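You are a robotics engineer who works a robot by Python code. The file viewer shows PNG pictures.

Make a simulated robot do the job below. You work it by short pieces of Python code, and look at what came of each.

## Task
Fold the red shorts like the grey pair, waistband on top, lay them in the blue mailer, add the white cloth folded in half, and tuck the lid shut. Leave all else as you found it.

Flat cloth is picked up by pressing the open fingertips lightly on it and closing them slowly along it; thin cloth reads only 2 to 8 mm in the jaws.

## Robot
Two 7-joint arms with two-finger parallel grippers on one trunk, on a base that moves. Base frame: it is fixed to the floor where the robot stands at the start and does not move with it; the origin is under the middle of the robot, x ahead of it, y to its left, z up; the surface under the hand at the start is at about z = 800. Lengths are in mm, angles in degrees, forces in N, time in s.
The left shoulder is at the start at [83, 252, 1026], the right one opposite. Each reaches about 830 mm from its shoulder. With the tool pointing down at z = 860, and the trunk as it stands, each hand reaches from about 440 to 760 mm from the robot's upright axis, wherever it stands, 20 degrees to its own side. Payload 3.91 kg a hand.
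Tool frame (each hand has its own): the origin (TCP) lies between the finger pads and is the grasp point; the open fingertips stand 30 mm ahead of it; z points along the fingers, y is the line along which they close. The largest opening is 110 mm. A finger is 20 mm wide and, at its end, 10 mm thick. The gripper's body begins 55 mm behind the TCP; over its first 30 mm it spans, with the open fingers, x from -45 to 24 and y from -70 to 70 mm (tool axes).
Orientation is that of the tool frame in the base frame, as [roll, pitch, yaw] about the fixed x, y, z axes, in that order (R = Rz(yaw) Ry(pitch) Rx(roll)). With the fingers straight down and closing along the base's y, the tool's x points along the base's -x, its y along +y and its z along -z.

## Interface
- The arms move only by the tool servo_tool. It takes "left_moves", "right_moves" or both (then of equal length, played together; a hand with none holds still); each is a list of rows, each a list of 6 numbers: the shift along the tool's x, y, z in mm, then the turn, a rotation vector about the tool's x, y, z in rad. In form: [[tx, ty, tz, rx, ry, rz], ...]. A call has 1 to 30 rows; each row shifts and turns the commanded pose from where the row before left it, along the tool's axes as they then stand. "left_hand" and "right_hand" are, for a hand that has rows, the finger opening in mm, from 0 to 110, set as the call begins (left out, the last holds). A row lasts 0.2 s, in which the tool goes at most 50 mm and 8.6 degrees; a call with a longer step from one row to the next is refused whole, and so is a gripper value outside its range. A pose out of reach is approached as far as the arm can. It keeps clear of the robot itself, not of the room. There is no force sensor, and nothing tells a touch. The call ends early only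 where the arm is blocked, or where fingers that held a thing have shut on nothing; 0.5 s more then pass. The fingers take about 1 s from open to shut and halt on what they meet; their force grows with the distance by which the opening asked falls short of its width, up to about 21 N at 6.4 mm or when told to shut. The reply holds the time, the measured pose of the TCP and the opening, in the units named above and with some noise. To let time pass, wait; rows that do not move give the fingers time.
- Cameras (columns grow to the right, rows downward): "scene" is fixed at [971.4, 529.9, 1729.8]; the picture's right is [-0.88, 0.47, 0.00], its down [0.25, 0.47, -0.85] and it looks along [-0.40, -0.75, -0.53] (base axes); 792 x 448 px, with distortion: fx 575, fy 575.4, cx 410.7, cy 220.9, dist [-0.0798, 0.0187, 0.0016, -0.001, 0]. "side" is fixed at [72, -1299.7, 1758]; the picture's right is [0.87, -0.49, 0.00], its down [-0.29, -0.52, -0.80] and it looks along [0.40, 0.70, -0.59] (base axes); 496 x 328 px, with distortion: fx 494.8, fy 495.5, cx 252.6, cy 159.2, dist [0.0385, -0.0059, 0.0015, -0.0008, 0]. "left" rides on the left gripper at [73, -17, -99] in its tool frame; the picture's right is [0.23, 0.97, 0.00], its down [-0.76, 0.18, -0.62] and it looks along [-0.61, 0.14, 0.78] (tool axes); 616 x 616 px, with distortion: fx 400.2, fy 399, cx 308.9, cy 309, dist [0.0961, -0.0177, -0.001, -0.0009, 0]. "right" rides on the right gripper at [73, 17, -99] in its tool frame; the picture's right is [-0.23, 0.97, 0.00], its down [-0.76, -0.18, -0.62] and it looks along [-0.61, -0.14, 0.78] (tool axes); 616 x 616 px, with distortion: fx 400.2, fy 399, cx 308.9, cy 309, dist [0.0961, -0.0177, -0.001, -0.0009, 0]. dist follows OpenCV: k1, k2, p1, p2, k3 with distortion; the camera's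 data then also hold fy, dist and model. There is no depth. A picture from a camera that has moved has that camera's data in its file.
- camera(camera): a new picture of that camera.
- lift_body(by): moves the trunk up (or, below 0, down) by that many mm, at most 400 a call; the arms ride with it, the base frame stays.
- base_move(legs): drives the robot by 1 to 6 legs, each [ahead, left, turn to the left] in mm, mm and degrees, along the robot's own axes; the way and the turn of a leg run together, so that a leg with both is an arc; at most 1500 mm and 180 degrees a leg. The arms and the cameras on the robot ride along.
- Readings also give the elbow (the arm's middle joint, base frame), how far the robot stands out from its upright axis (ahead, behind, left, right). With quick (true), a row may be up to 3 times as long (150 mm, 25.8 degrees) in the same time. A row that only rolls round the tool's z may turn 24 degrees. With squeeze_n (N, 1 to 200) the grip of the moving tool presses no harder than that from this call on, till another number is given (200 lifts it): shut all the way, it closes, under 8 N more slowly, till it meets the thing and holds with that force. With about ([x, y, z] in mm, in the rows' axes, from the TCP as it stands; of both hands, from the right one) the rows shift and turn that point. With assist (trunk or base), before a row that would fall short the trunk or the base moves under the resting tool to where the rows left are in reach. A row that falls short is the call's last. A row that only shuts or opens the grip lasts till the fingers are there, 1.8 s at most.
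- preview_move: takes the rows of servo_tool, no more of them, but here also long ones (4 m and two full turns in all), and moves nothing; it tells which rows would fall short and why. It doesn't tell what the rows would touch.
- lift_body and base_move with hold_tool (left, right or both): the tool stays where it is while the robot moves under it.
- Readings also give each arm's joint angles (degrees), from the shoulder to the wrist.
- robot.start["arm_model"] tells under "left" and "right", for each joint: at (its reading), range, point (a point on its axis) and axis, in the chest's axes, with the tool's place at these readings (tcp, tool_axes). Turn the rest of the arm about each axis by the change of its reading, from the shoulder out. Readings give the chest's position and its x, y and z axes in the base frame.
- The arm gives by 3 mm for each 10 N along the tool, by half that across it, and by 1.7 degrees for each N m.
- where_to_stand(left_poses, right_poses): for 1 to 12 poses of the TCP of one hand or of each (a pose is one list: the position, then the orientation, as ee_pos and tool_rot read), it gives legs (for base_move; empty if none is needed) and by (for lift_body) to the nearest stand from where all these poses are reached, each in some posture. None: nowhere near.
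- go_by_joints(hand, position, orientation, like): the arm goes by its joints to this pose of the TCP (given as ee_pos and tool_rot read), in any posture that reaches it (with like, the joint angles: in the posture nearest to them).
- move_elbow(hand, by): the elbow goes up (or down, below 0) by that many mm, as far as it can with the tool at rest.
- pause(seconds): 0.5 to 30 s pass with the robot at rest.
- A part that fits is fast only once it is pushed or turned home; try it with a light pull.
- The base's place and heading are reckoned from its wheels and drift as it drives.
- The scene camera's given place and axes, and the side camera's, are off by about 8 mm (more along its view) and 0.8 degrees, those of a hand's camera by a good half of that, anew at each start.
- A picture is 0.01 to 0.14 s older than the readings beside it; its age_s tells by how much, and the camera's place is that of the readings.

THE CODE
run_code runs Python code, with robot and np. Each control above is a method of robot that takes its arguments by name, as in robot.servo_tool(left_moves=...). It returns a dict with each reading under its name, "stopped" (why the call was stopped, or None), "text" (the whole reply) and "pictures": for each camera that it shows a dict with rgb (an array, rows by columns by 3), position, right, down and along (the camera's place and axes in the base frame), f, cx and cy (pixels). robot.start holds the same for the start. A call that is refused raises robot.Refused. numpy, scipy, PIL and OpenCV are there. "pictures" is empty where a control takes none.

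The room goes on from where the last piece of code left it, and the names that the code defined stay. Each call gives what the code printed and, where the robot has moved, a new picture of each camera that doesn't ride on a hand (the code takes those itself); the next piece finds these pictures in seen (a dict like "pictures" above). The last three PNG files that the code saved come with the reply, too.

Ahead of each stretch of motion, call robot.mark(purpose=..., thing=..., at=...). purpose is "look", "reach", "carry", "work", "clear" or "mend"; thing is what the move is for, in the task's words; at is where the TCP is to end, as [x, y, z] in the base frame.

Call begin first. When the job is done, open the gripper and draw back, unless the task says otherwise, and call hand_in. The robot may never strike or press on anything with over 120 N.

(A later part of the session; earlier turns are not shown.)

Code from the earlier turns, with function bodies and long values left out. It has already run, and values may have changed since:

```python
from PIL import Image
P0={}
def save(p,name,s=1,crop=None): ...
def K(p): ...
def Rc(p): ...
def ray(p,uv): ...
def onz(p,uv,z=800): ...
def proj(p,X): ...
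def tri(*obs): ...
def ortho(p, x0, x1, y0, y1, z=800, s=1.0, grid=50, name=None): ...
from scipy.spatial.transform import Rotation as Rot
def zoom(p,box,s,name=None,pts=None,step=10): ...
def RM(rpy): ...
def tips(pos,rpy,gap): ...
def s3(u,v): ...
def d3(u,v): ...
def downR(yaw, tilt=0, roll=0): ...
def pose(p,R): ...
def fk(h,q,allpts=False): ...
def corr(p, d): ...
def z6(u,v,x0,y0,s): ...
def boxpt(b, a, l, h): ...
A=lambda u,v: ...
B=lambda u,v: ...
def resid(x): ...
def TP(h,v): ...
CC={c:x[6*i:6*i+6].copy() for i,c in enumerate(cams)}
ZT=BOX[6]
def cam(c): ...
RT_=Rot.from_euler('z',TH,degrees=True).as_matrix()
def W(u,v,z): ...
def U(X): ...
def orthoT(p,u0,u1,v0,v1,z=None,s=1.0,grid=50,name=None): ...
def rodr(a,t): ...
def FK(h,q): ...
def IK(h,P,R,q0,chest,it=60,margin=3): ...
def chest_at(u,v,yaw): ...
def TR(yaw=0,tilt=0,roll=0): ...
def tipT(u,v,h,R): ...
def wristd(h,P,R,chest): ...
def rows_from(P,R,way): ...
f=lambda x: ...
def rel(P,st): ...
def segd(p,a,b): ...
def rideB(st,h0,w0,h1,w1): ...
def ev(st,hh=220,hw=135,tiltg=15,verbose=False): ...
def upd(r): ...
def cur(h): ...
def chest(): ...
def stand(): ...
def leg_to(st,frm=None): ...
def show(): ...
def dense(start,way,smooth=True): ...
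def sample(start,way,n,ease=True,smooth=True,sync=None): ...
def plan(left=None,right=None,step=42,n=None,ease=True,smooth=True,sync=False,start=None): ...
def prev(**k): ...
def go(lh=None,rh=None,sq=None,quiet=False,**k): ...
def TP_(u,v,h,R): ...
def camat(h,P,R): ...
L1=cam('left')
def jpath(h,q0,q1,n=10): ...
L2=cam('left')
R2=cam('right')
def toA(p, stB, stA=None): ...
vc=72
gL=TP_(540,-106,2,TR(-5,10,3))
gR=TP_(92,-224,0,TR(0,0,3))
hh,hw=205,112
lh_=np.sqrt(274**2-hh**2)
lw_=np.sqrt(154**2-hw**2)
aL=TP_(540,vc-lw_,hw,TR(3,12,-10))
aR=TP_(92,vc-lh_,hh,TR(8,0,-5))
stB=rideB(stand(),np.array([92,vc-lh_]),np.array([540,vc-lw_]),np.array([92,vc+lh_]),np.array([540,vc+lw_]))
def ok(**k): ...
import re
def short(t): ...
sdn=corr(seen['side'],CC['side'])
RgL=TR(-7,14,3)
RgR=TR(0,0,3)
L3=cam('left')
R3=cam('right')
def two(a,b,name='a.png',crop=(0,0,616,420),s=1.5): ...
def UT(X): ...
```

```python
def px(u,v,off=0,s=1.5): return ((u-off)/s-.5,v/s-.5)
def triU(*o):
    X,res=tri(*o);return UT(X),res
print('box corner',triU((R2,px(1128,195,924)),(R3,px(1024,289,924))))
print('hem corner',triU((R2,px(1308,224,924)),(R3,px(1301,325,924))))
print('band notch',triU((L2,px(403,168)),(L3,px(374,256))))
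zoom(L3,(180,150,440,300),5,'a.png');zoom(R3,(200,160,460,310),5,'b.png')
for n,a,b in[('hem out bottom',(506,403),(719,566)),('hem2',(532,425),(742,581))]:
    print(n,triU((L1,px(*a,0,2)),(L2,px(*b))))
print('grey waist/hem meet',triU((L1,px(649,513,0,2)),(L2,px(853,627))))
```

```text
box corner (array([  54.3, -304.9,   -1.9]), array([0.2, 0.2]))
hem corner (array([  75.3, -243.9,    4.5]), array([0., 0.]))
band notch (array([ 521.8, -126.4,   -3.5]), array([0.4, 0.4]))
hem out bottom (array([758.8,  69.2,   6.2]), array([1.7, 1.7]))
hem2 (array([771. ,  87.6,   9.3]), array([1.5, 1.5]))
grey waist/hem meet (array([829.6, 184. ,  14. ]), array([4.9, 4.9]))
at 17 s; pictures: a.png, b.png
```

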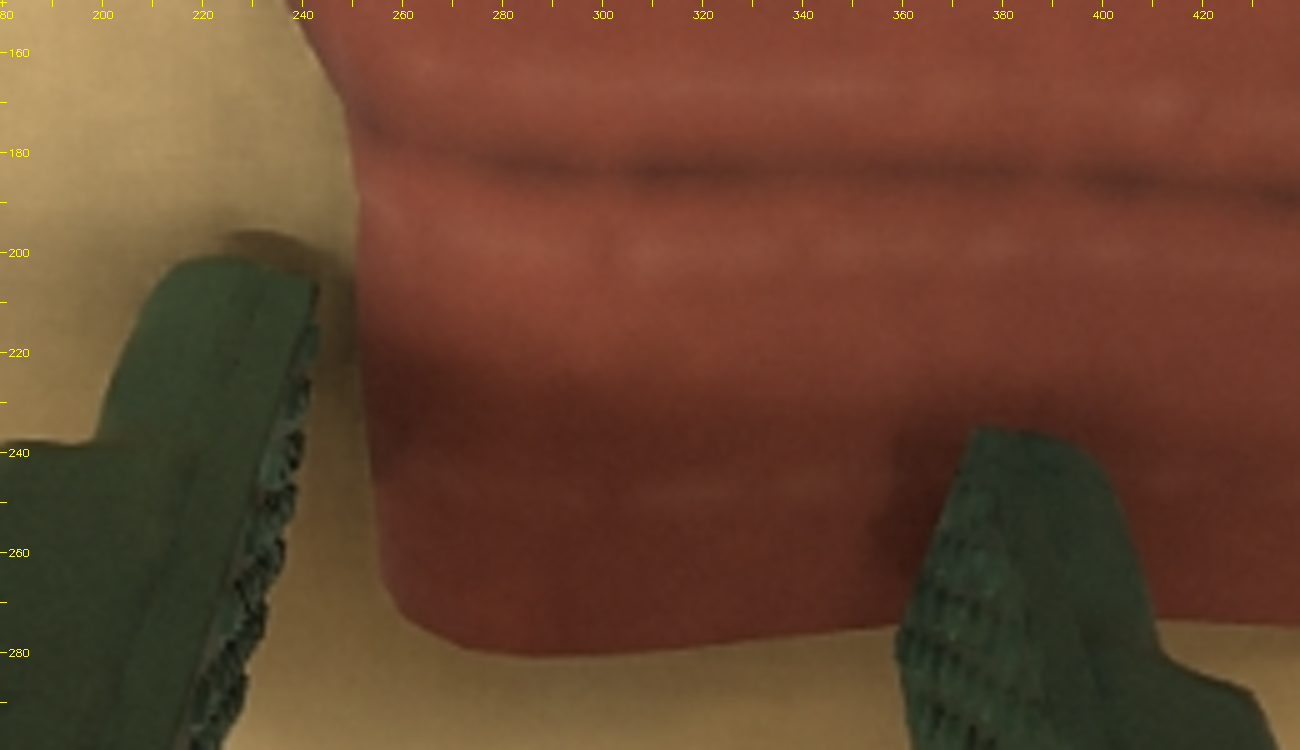

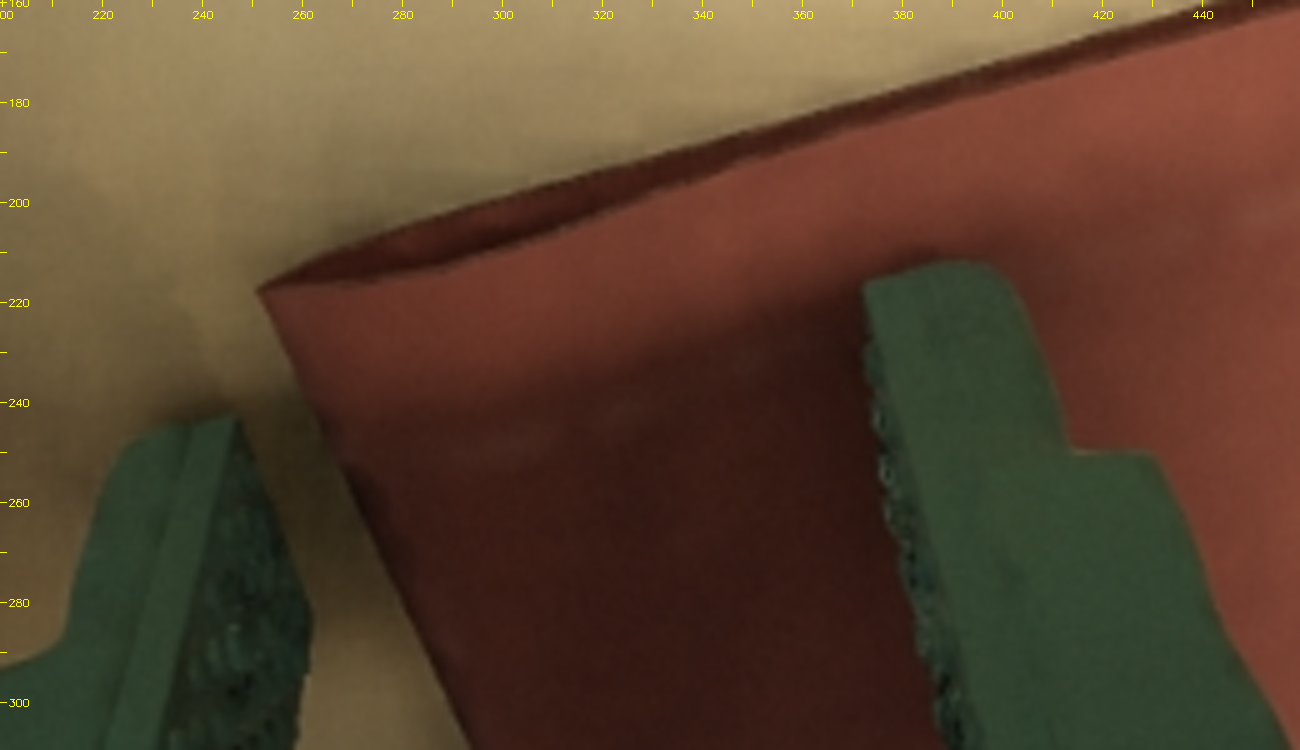

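```python
go(left=[TP_(538.5,-105,3,RgL)],right=[TP_(92,-223.5,0,RgR)],n=3)
L4=cam('left');R4=cam('right');two(L4,R4,crop=(150,130,470,330),s=2.8)
```

```text
left tip(u,v,h) [ 537.9 -105.5    5.8] z [ 0.25  0.02 -0.97] y [0.11 0.99 0.05] gap 46.2 q [122.8, 29.7, -88.4, 30.0, -102.3, 79.8, -141.8] elbow [ 242.   80. 1018.]
right tip(u,v,h) [  92.4 -224.1    4.1] z [ 0.    0.05 -1.  ] y [0.   1.   0.05] gap 46.0 q [125.3, 2.9, -92.5, 83.6, 93.4, -86.0, 37.0] elbow [-170. -396. 1030.]
stand [-304.9   63.5  -44. ] chest z 1037.0 stopped None t 18.6
at 19 s; pictures: scene, side, a.png
```

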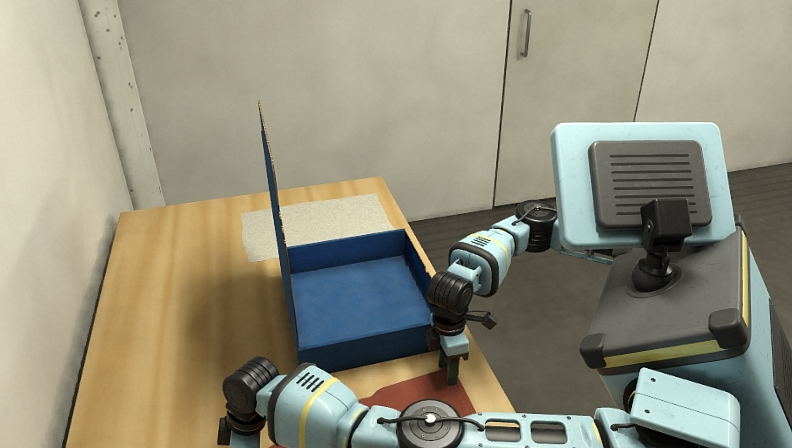

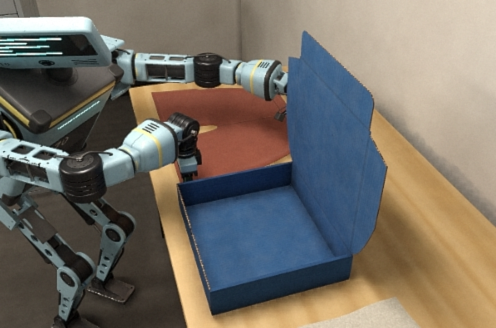

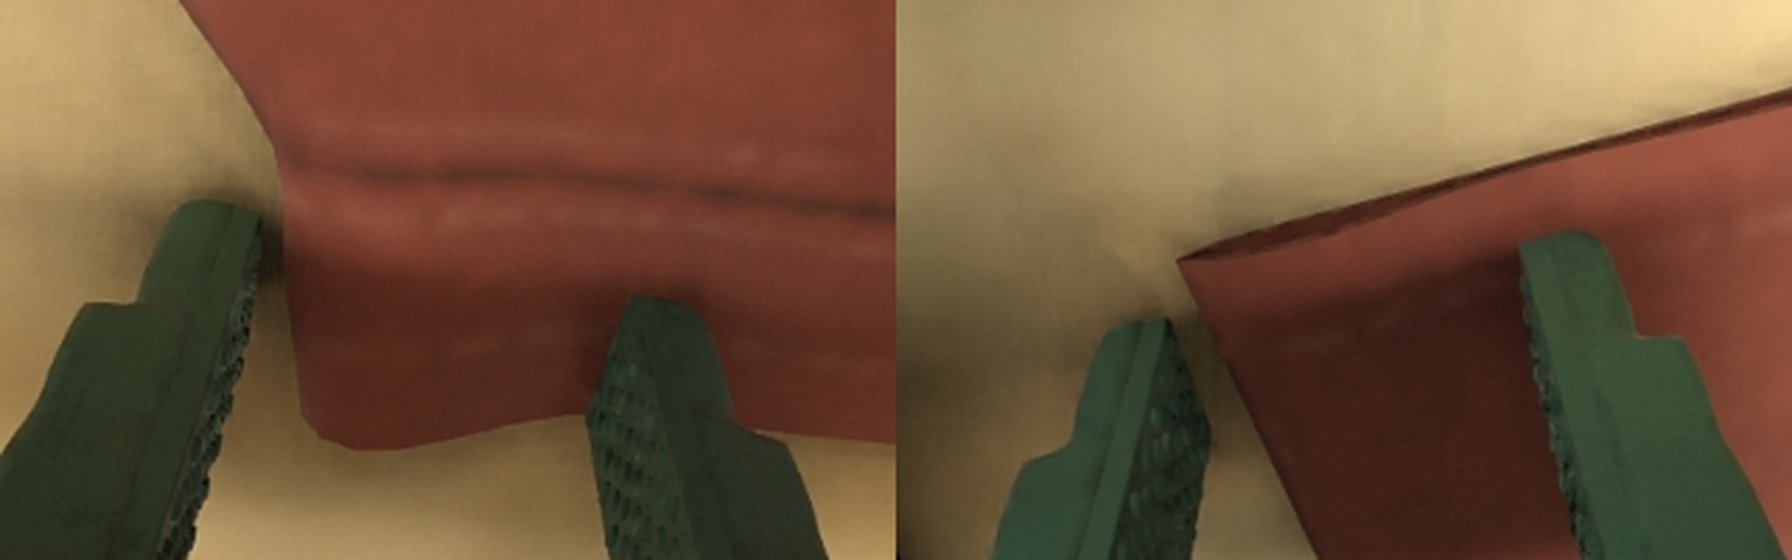

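```python
def shift(h,d):
    P,R=cur(h);return [float(x) for x in R.T@(RT_@np.array(d,float))]+[0,0,0]
robot.mark(purpose='reach',thing='red shorts, pinch the side seam',at=[float(x) for x in tipT(92,-210,3,RgR)])
r=upd(robot.servo_tool(left_moves=[shift('left',[0,2.5,.8])]+[shift('left',[0,2.5,0])]*5,right_moves=[shift('right',[0,2.5,2])]+[shift('right',[0,2.5,0])]*5,left_hand=0,right_hand=0,squeeze_n=7));show()
L4=cam('left');R4=cam('right');two(L4,R4,crop=(150,130,470,380),s=2.8)
```

```text
left tip(u,v,h) [537.6 -89.9   6.5] z [ 0.25  0.02 -0.97] y [0.11 0.99 0.05] gap 11.0 q [122.8, 34.5, -88.5, 37.3, -102.6, 80.3, -139.0] elbow [ 250.  108. 1018.]
right tip(u,v,h) [  91.9 -206.9    4.8] z [ 0.01  0.05 -1.  ] y [-0.    1.    0.05] gap 11.9 q [125.1, 1.5, -92.1, 84.5, 93.1, -85.9, 39.2] elbow [-165. -391. 1029.]
stand [-304.9   63.5  -44. ] chest z 1036.9 stopped None t 21.6
at 22 s; pictures: scene, side, a.png
```

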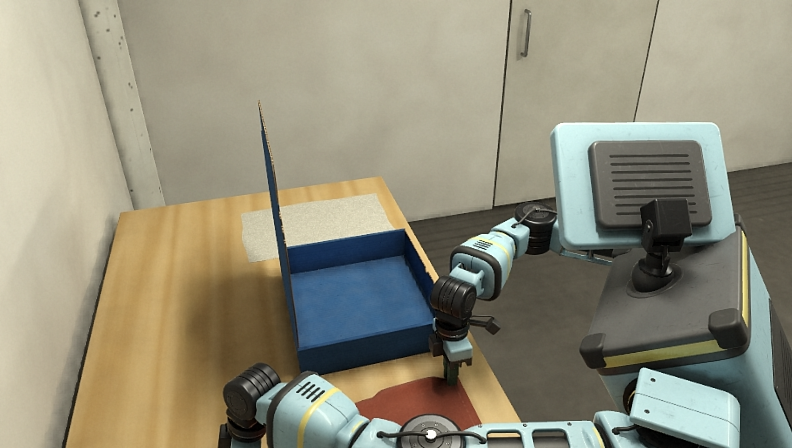

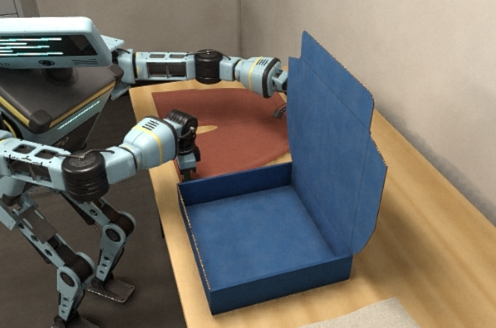

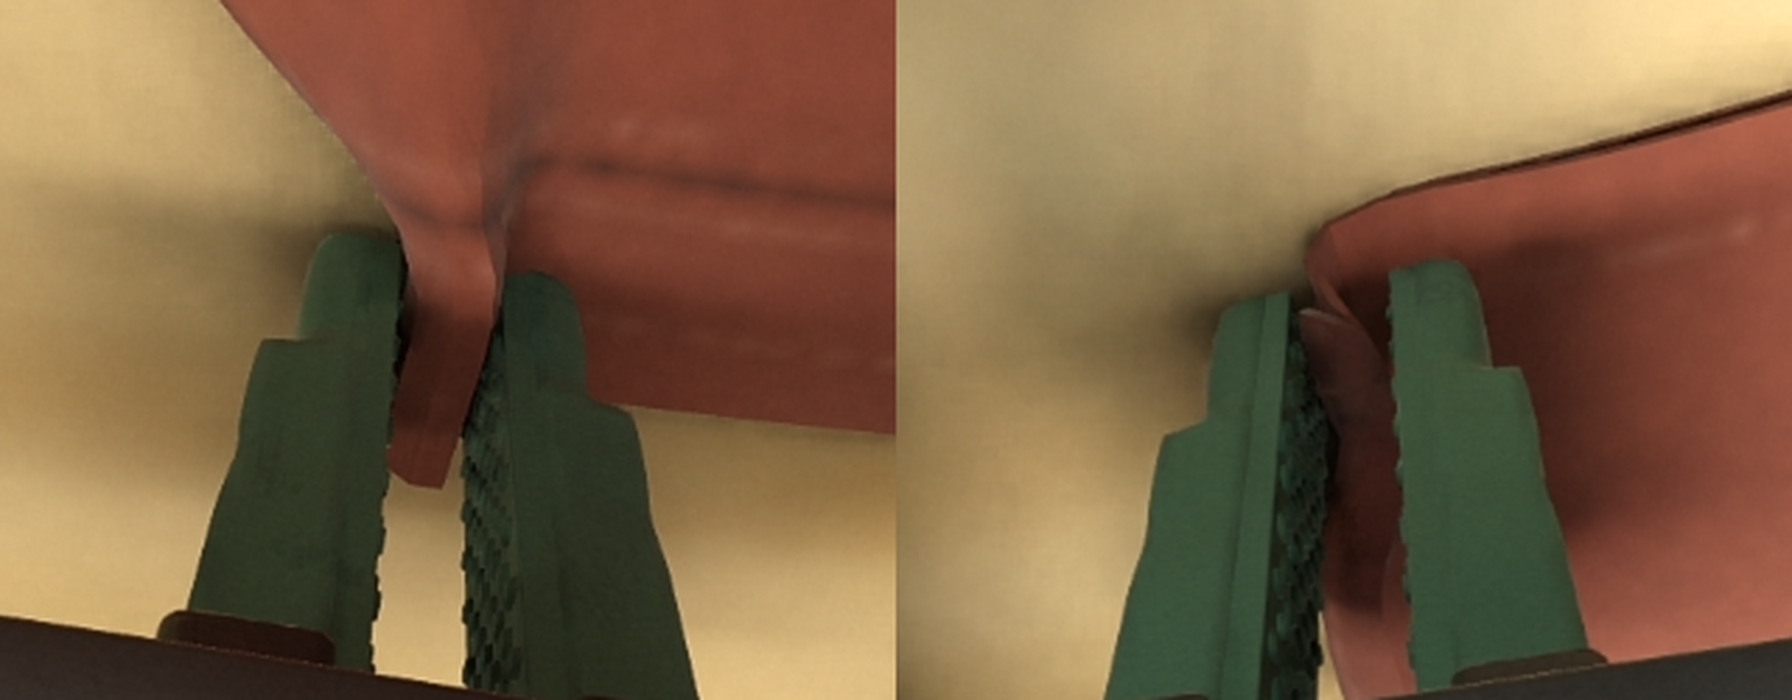

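```python
Z6=[0.]*6
r=upd(robot.servo_tool(left_moves=[Z6],right_moves=[Z6],left_hand=0,right_hand=0,squeeze_n=200));show()
L4=cam('left');R4=cam('right');two(L4,R4,crop=(150,130,470,380),s=2.8)
```

```text
left tip(u,v,h) [537.5 -89.8   6.9] z [ 0.25  0.02 -0.97] y [0.11 0.99 0.05] gap 8.8 q [122.8, 34.7, -88.6, 37.9, -102.7, 80.2, -138.7] elbow [ 250.  108. 1019.]
right tip(u,v,h) [  92.  -207.6    4.8] z [ 0.    0.05 -1.  ] y [-0.    1.    0.05] gap 8.1 q [125.1, 1.5, -92.0, 84.3, 93.2, -86.1, 39.0] elbow [-165. -391. 1029.]
stand [-304.9   63.5  -44. ] chest z 1036.9 stopped None t 22.3
at 22 s; pictures: scene, side, a.png
```

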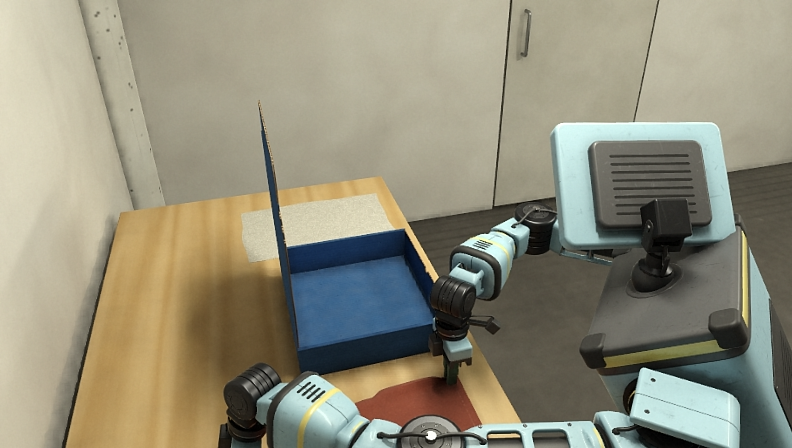

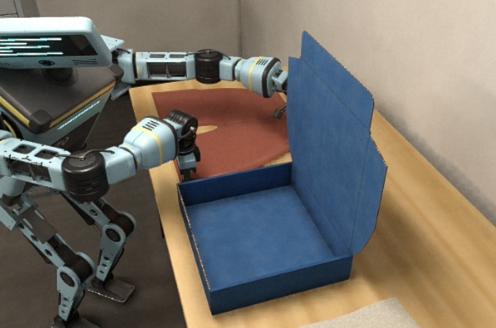

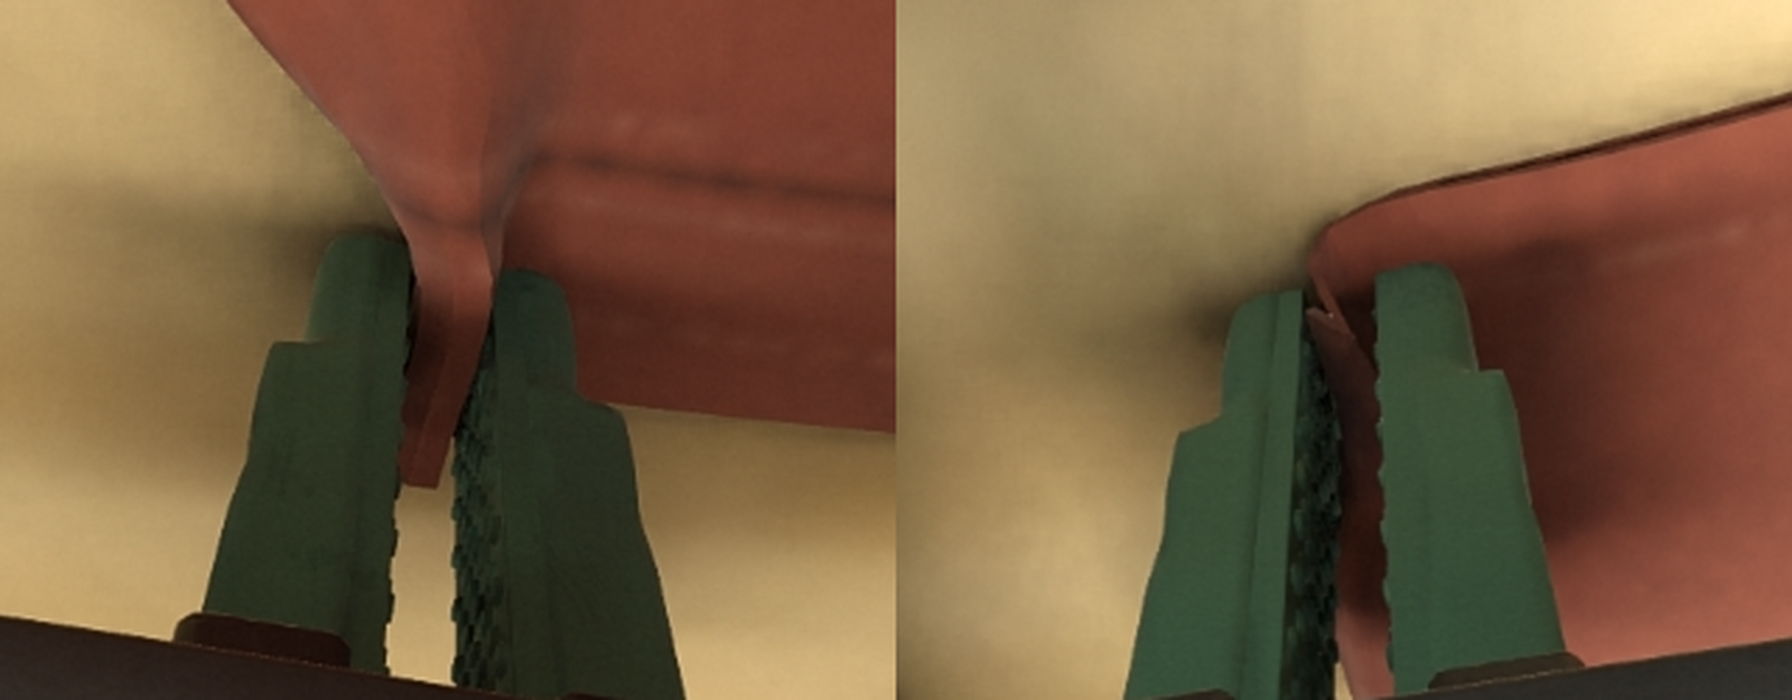

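```python
def arc(u,r,deg,R): return TP_(u,vc-r*np.cos(np.radians(deg)),5+r*np.sin(np.radians(deg)),R)
wl=[arc(538,160,22,TR(-3,14,0)),arc(538,158,48,TR(4,14,-8))]
wr=[arc(92,277,22,TR(3,0,5)),arc(92,275,49,TR(9,0,10))]
t=ok(left=wl,right=wr,sync=True,step=28);print(t)
if t.startswith('every'):
    robot.mark(purpose='work',thing='red shorts, fold one leg onto the other',at=[float(x) for x in wr[-1][0]])
    go(left=wl,right=wr,sync=True,step=28)
    L4=cam('left');R4=cam('right');two(L4,R4)
    save(cam('side'),'b.png',4,(120,40,340,220))
```

```text
every row is in reach
left tip(u,v,h) [539. -34. 119.] z [ 0.24 -0.12 -0.96] y [-0.03  0.99 -0.13] gap 8.1 q [131.9, 48.5, -83.6, 51.9, -99.1, 87.9, -130.9] elbow [ 258.  190. 1061.]
right tip(u,v,h) [  92.9 -109.5  209.7] z [-0.03  0.17 -0.99] y [-0.16  0.97  0.17] gap 3.1 q [146.3, -9.7, -81.0, 70.7, 117.6, -96.4, 32.7] elbow [-146. -319. 1151.]
stand [-304.9   63.5  -44. ] chest z 1037.1 stopped None t 24.9
at 25 s; pictures: scene, side, a.png, b.png
```

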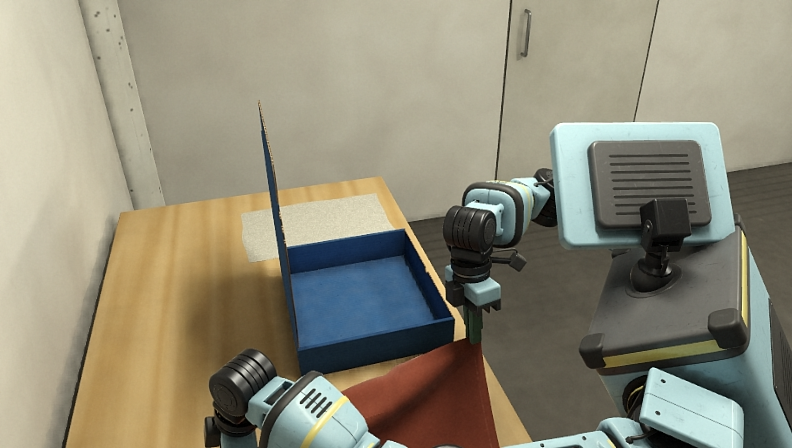

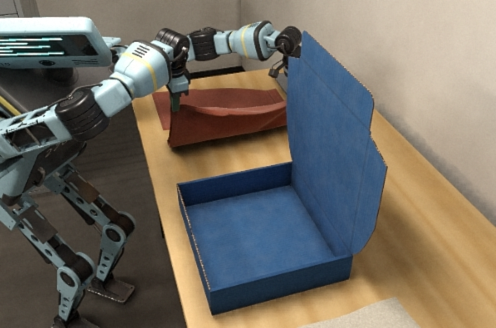

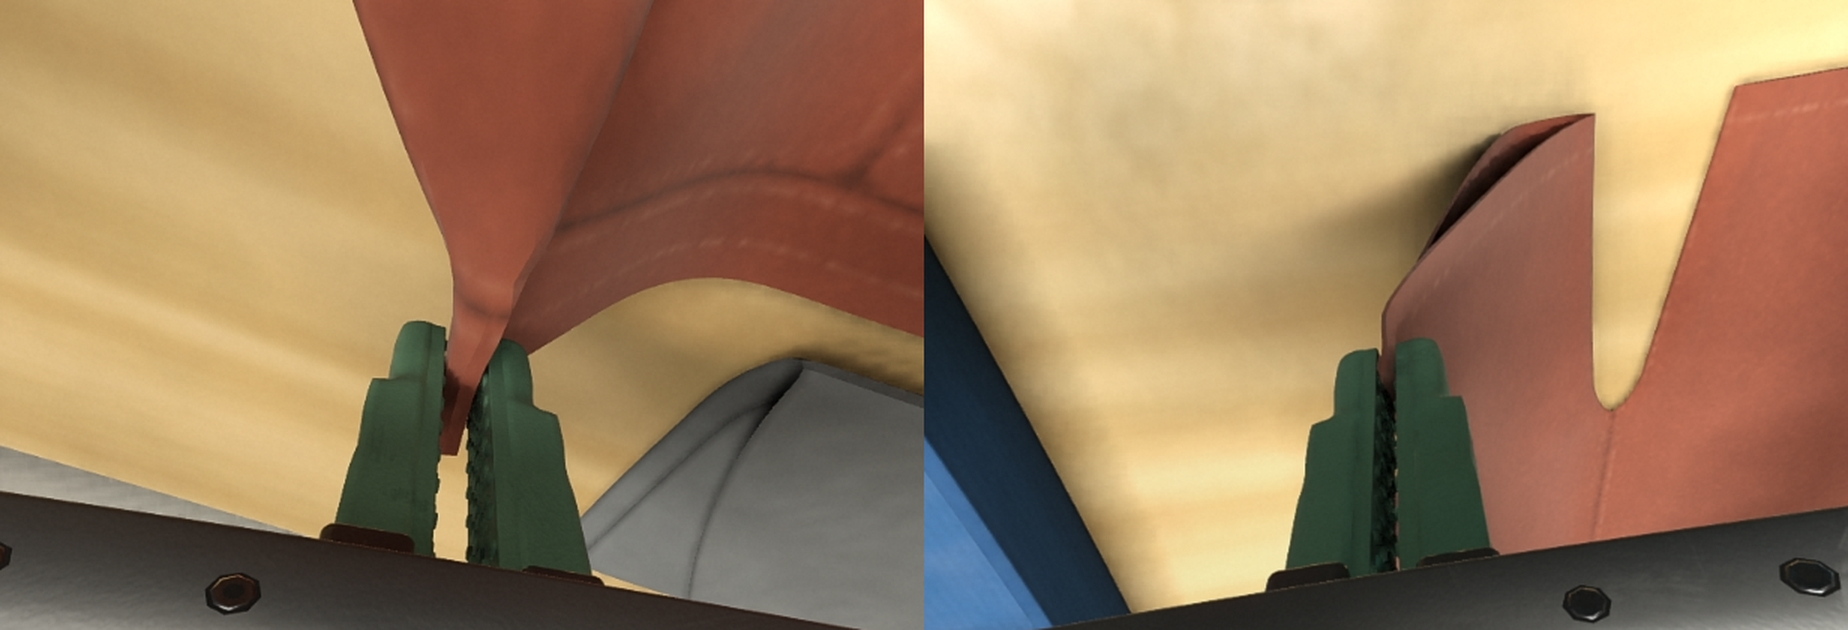

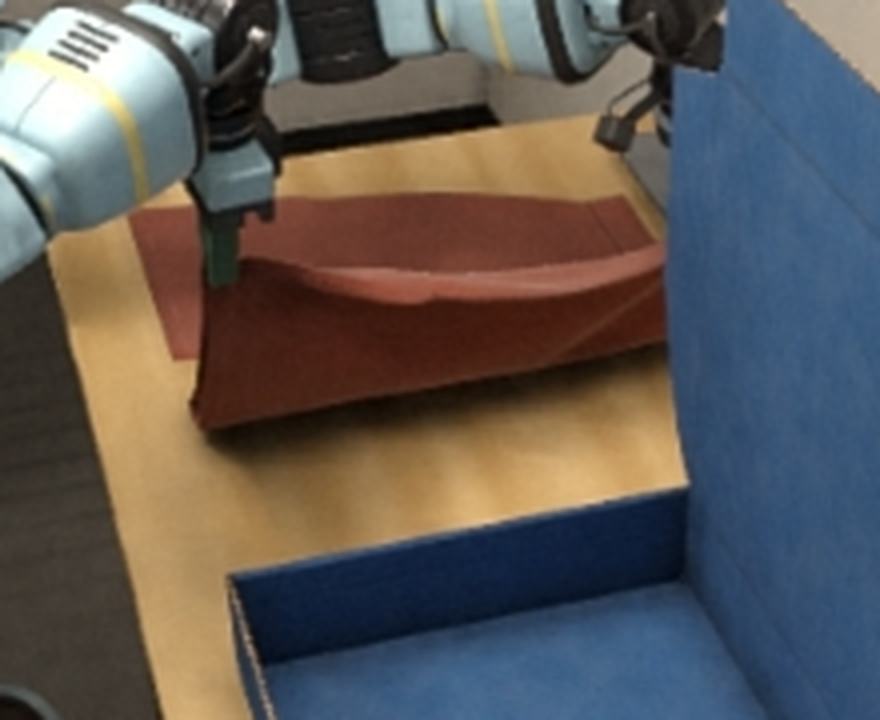

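```python
ZT_true=ZT+2.5
def onU(p,uv,h=5): return UT(onz(p,uv,ZT+h))
print('L inner hem',onU(R4,px(1736,85,924),6),'R inner',onU(R4,px(1594,114,924),6),'crotch',onU(R4,px(1612,410,924),6),'band centre',onU(L4,px(857,187),8))
sdn=cam('side');print('hemL',onU(sdn,(120+130/4-.5,40+213/4-.5),6),'waistL',onU(sdn,(120+622/4-.5,40+196/4-.5),6))
def tip(h):
    P,R=cur(h);return UT(P+30*R[:,2])
h0=tip('right')[:2];w0=tip('left')[:2]
d=np.linalg.norm(w0-h0);print(d)
h1=np.array([92,72+165.]);w1=np.array([0,72+96.]);w1[0]=h1[0]+np.sqrt(d*d-(w1[1]-h1[1])**2)
stB=rideB(stand(),h0,w0,h1,w1);print(stB,leg_to(stB),w1)
```

```text
L inner hem [ 69.2 104.1   6. ] R inner [72.9 31.   6. ] crotch [256.   72.8   6. ] band centre [514.1  73.2   8. ]
hemL [ 75.3 370.    6. ] waistL [550.4 257.9   6. ]
452.44387497235505
(np.float64(-230.93222250013866), np.float64(526.5888346225996), np.float64(-62.378101521656745)) [-327.8595021381836, 338.1097851752384, -18.378101521656745] [539.15 168.  ]
at 25 s; pictures: none, as the robot has not moved
```

```python
robot.mark(purpose='work',thing='red shorts, fold one leg onto the other',at=[float(x) for x in W(92,237,ZT+240)])
r=upd(robot.base_move(legs=[leg_to(stB)]));show()
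L5=cam('left');R5=cam('right');two(L5,R5)
save(cam('side'),'b.png',4,(120,20,340,200))
```

```text
left tip(u,v,h) [540.1 173.7 119. ] z [ 0.19 -0.19 -0.96] y [ 0.27  0.95 -0.14] gap 8.4 q [131.8, 48.7, -83.4, 52.1, -98.9, 87.8, -130.8] elbow [ 342.  475. 1061.]
right tip(u,v,h) [ 93.1 238.6 209.7] z [ 0.02  0.17 -0.99] y [0.15 0.97 0.17] gap 3.1 q [146.3, -9.8, -81.0, 70.6, 117.6, -96.4, 32.7] elbow [-199.  112. 1151.]
stand [-234.5  529.2  -61.2] chest z 1037.1 stopped None t 29.1
at 30 s; pictures: scene, side, a.png, b.png
```

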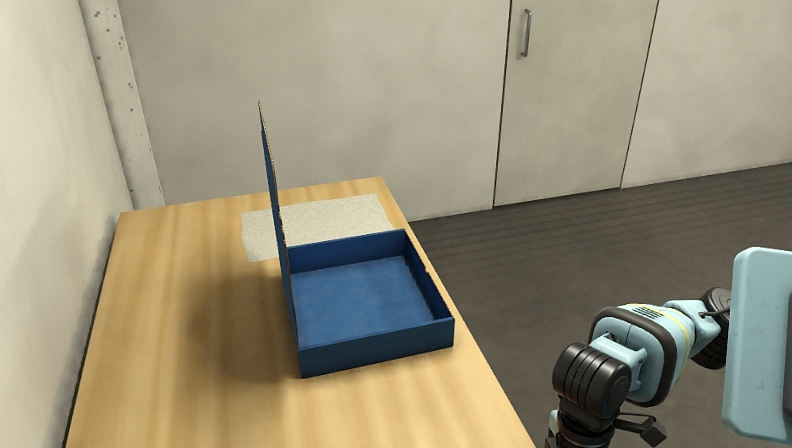

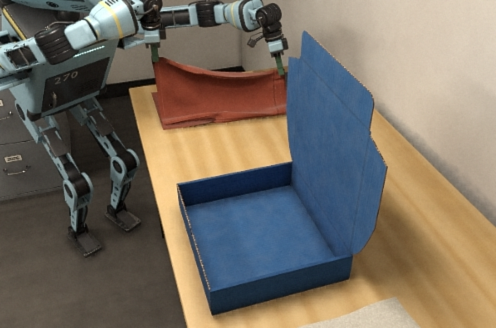

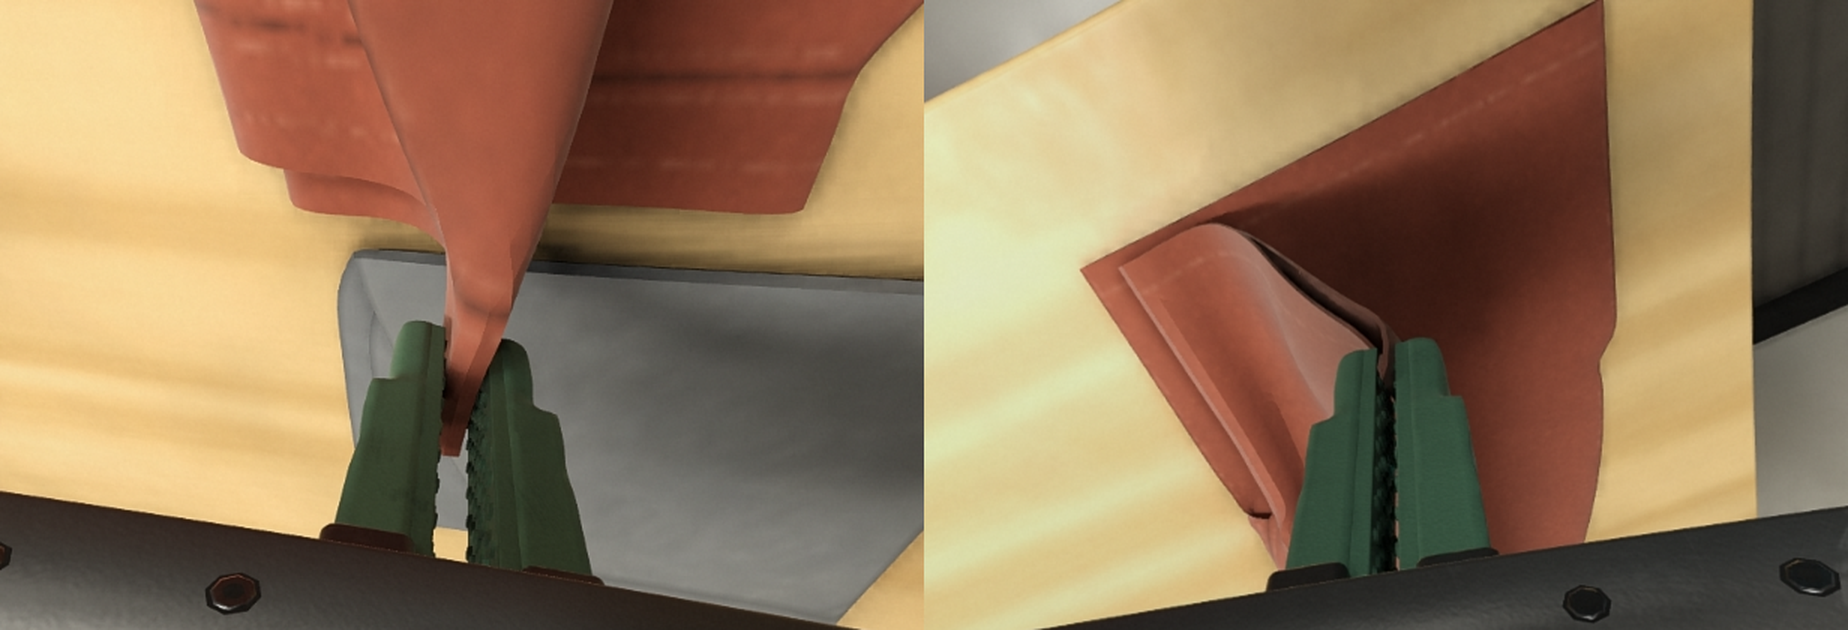

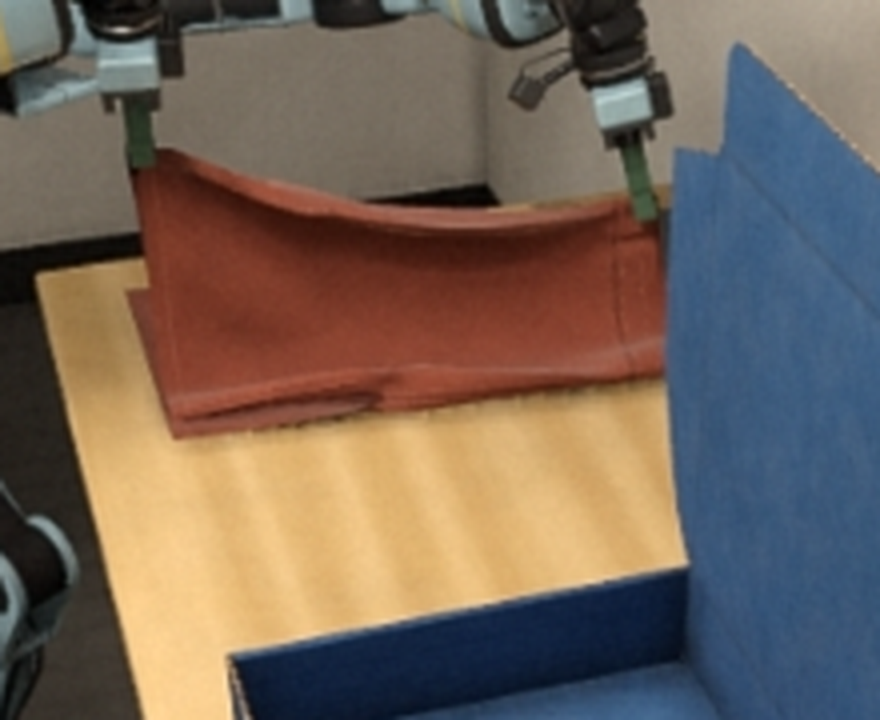

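```python
print('hemL out',onU(R5,px(1603,0,924),6),'hemL in',onU(R5,px(1081,269,924),6),'upper in',onU(R5,px(1120,266,924),14),'table edge',onU(R5,px(1755,300,924),2.5))
print('waistL',onU(L5,px(805,209),8),'notch',onU(L5,px(860,72),8),'fold',onU(L5,px(293,206),8),'upper fold',onU(L5,px(243,153),25),'grey corner',onU(L5,px(357,252),12))
a=orthoT(L5,440,720,20,330,s=2.4,grid=20,z=ZT+8);b=orthoT(R5,20,300,60,460,s=2.4,grid=20,z=ZT+6)
Image.fromarray(np.hstack([a,b])).save('b.png')
for stC in[None,(-170,630,-61),(-150,660,-61),(-130,680,-64)]:
  for rr in(10,-10,-30):
    eL=TP_(538,226,22,TR(-5,12,-40));eR=TP_(90,345,22,TR(-5,0,rr))
    if stC is None: print(stC,rr,short(ok(left=[eL],right=[eR])))
    else: print(stC,rr,short(ok(left=[toA(cur('left'),stC),toA(eL,stC)],right=[toA(cur('right'),stC),toA(eR,stC)],sync=True)))
```

```text
hemL out [ 74.4 388.4   6. ] hemL in [ 78.1 107.6   6. ] upper in [ 82.6 128.2  14. ] table edge [267.4 463.    2.5]
waistL [555.9 270.1   8. ] notch [516.8 269.7   8. ] fold [561.4  82.2   8. ] upper fold [535.   78.4  25. ] grey corner [577.  106.9  12. ]
None 10 r:the arm would meet the robot's body; short by 33.0
None -10 r:the arm would meet the robot's body; short by 23.0
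None -30 r:the arm would meet the robot's body; short by 35.0
(-170, 630, -61) 10 OK
(-170, 630, -61) -10 OK
(-170, 630, -61) -30 r:the arm would meet the robot's body; short by 27.0
(-150, 660, -61) 10 OK
(-150, 660, -61) -10 OK
(-150, 660, -61) -30 r:the arm would meet the robot's body; short by 15.0
(-130, 680, -64) 10 OK
(-130, 680, -64) -10 OK
(-130, 680, -64) -30 OK
at 30 s; pictures: scene, side, b.png
```

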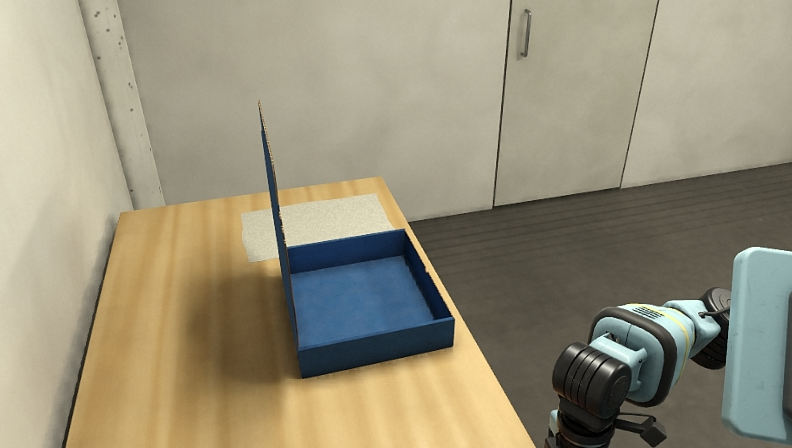

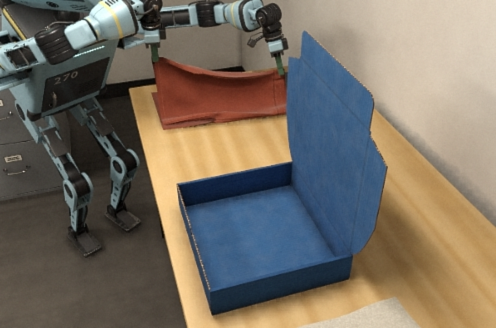

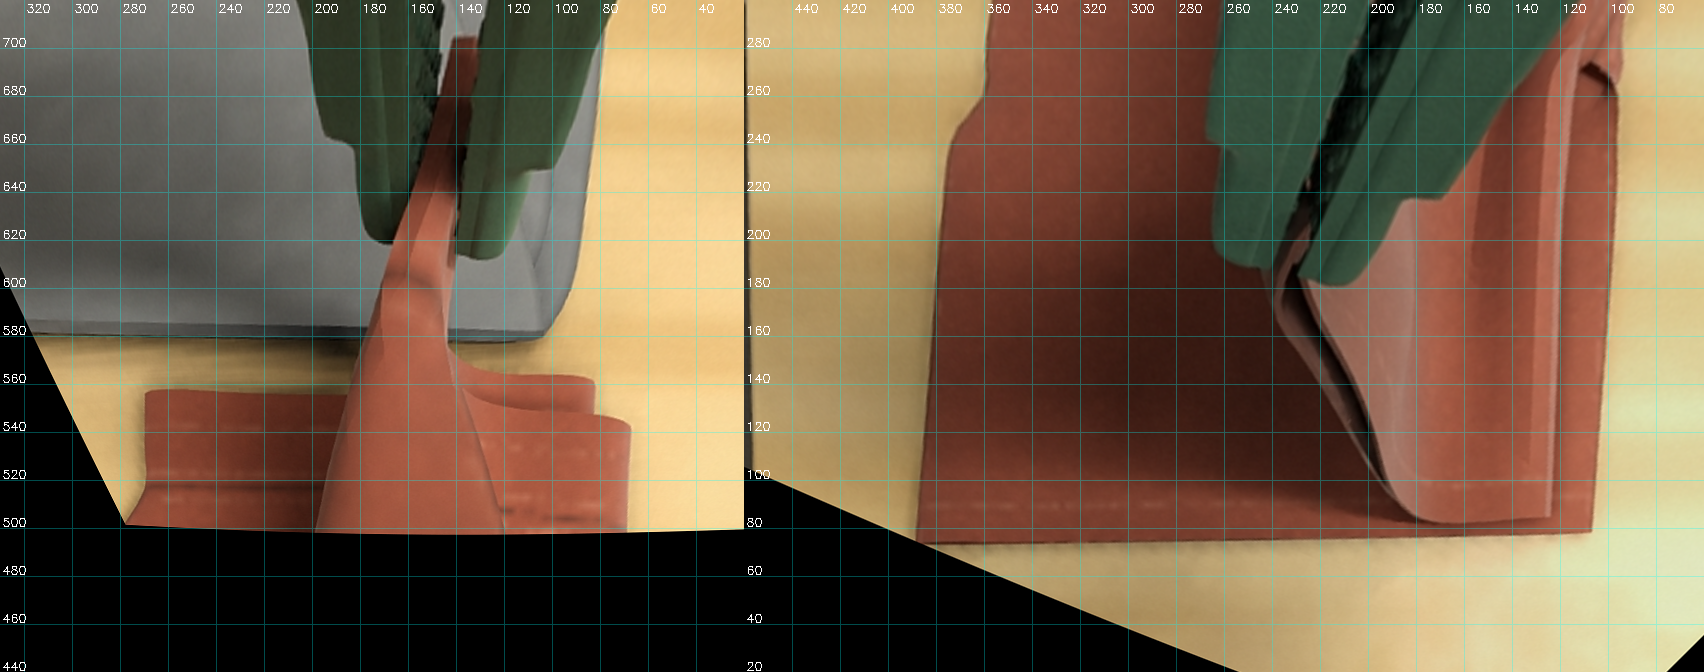

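```python
sdn=cam('side');zoom(sdn,(50,120,180,270),6,'a.png')
for uv in[(139,160),(128,160),(91,185),(80,185)]:
    print(uv,[rel(onz(sdn,uv,z),stand()).round() for z in(380,430,480)])
for stC in[(-150,680,-64),(-140,680,-64),(-145,690,-66),(-130,680,-64)]:
  for rr in(-20,-30):
    eL=TP_(538,226,22,TR(-5,12,-40));eR=TP_(90,356,20,TR(-3,0,rr))
    print(stC,rr,short(ok(left=[toA(cur('left'),stC),toA(eL,stC)],right=[toA(cur('right'),stC),toA(eR,stC)],sync=True)))
```

```text
(139, 160) [array([112., 193., 380.]), array([172., 157., 430.]), array([231., 122., 480.])]
(128, 160) [array([ 75., 158., 380.]), array([136., 124., 430.]), array([197.,  90., 480.])]
(91, 185) [array([110., -58., 380.]), array([170., -85., 430.]), array([ 230., -111.,  480.])]
(80, 185) [array([ 76., -91., 380.]), array([ 137., -116.,  430.]), array([ 198., -141.,  480.])]
(-150, 680, -64) -20 OK
(-150, 680, -64) -30 r:the arm would meet the robot's body; short by 25.0
(-140, 680, -64) -20 OK
(-140, 680, -64) -30 r:the arm would meet the robot's body; short by 17.0
(-145, 690, -66) -20 OK
(-145, 690, -66) -30 r:the arm would meet the robot's body; short by 27.0
(-130, 680, -64) -20 OK
(-130, 680, -64) -30 r:the arm would meet the robot's body; short by 8.0
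at 30 s; pictures: scene, side, a.png
```

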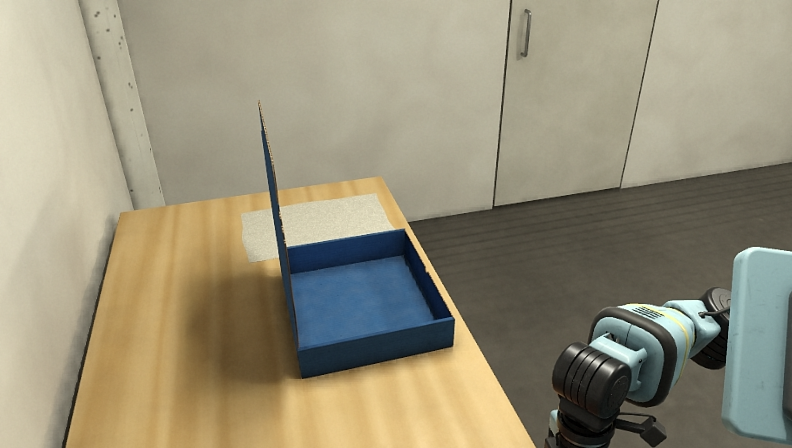

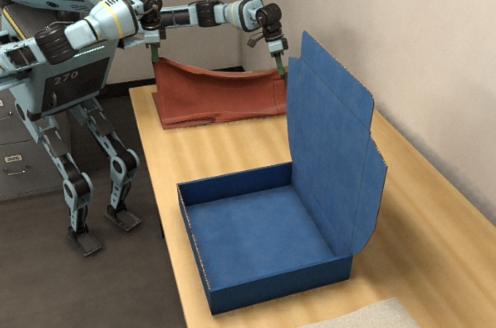

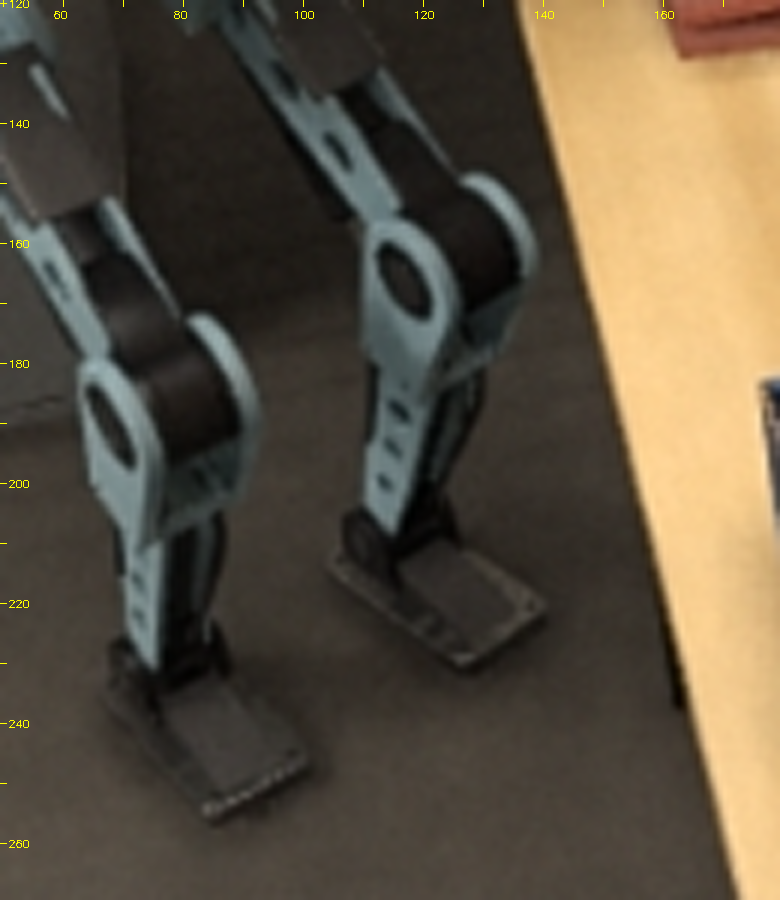

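```python
g=(255*(sdn['rgb']/255.)**.6).astype(np.uint8);zoom(g,(0,0,160,240),5,'a.png')
g=(255*(P0['side']['rgb']/255.)**.6).astype(np.uint8)
for uv in[(0,201),(30,196),(60,188),(70,187)]: print(uv,U(onz(sdn,uv,0)).round())
```

```text
(0, 201) [-736.  908.    0.]
(30, 196) [-589.  902.    0.]
(60, 188) [-437.  923.    0.]
(70, 187) [-385.  916.    0.]
at 30 s; pictures: a.png
```

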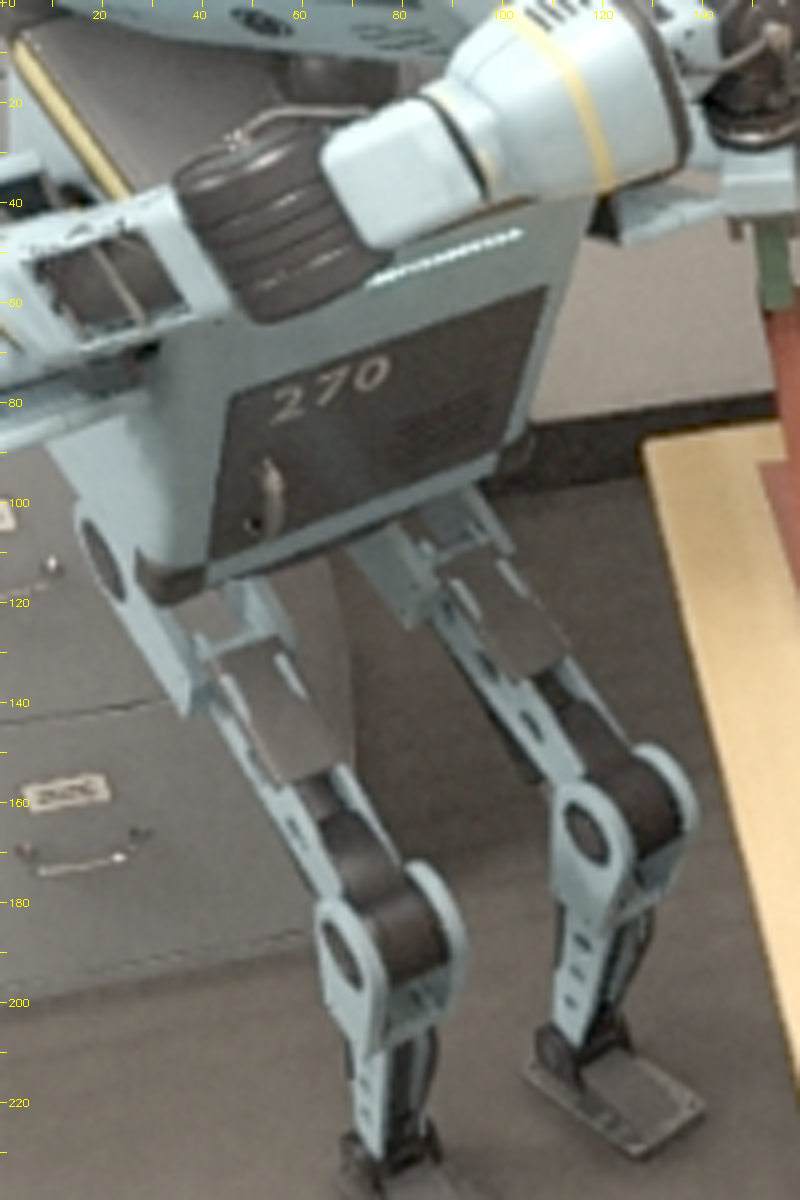

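```python
for rr in(10,0,-10,-20):
    eR=TP_(90,356,20,TR(-3,0,rr));print(rr,ok(right=[eR])[:420])
for stC in[(-234,529,-45),(-215,545,-45),(-215,545,-40),(-200,560,-48)]:
  for rr in(0,-10,-20):
    eR=TP_(90,356,20,TR(-3,0,rr));mL=TP_(539,190,100,TR(-12,25,-40));eL=TP_(538,226,22,TR(-5,15,-45))
    print(stC,rr,short(ok(left=[mL,toA(mL,stC),toA(eL,stC)],right=[cur('right'),toA(cur('right'),stC),toA(eR,stC)],sync=True)))
```

```text
10 right hand would fall short: row 3, 4, 5, 6 (row 3: the arm would meet the robot's body; short by 46.0 mm and 1.0 degrees; the last pose is in reach with the trunk moved by 100.0 mm; with assist the robot looks for a place from which the rows are in reach)
0 right hand would fall short: row 2, 3, 4, 5, 6 (row 2: the arm would meet the robot's body; short by 12.0 mm and 1.0 degrees; no clear posture reaches the last pose from here; it does with the base 0.0 mm ahead and 100.0 to the left; it does with the tool turned by [8.0, -13.0, 0.0] degrees about the base axes; with assist the robot looks for a place from which the rows are in reach)
-10 right hand would fall short: row 2, 3, 4, 5, 6 (row 2: the arm would meet the robot's body; short by 23.0 mm and 2.0 degrees; no clear posture reaches the last pose from here; it does with the base 0.0 mm ahead and 100.0 to the left; it does with the tool turned by [29.0, -8.0, 0.0] degrees about the base axes; with assist the robot looks for a place from which the rows are in reach)
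-20 right hand would fall short: row 2, 3, 4, 5, 6 (row 2: the arm would meet the robot's body; short by 46.0 mm and 6.0 degrees; no clear posture reaches the last pose from here; it does with the base 0.0 mm ahead and 100.0 to the left and the trunk moved by 150.0; it does with the tool turned by [15.0, -25.0, 7.0] degrees about the base axes; with assist the robot looks for a place from which the rows are in reach)
(-234, 529, -45) 0 OK
(-234, 529, -45) -10 r:the arm would meet the robot's body; short by 9.0
(-234, 529, -45) -20 r:the arm would meet the robot's body; short by 26.0
(-215, 545, -45) 0 OK
(-215, 545, -45) -10 OK
(-215, 545, -45) -20 r:the arm would meet the robot's body; short by 26.0
(-215, 545, -40) 0 OK
(-215, 545, -40) -10 OK
(-215, 545, -40) -20 OK
(-200, 560, -48) 0 OK
(-200, 560, -48) -10 OK
(-200, 560, -48) -20 r:the arm would meet the robot's body; short by 26.0
at 30 s; pictures: scene, side
```

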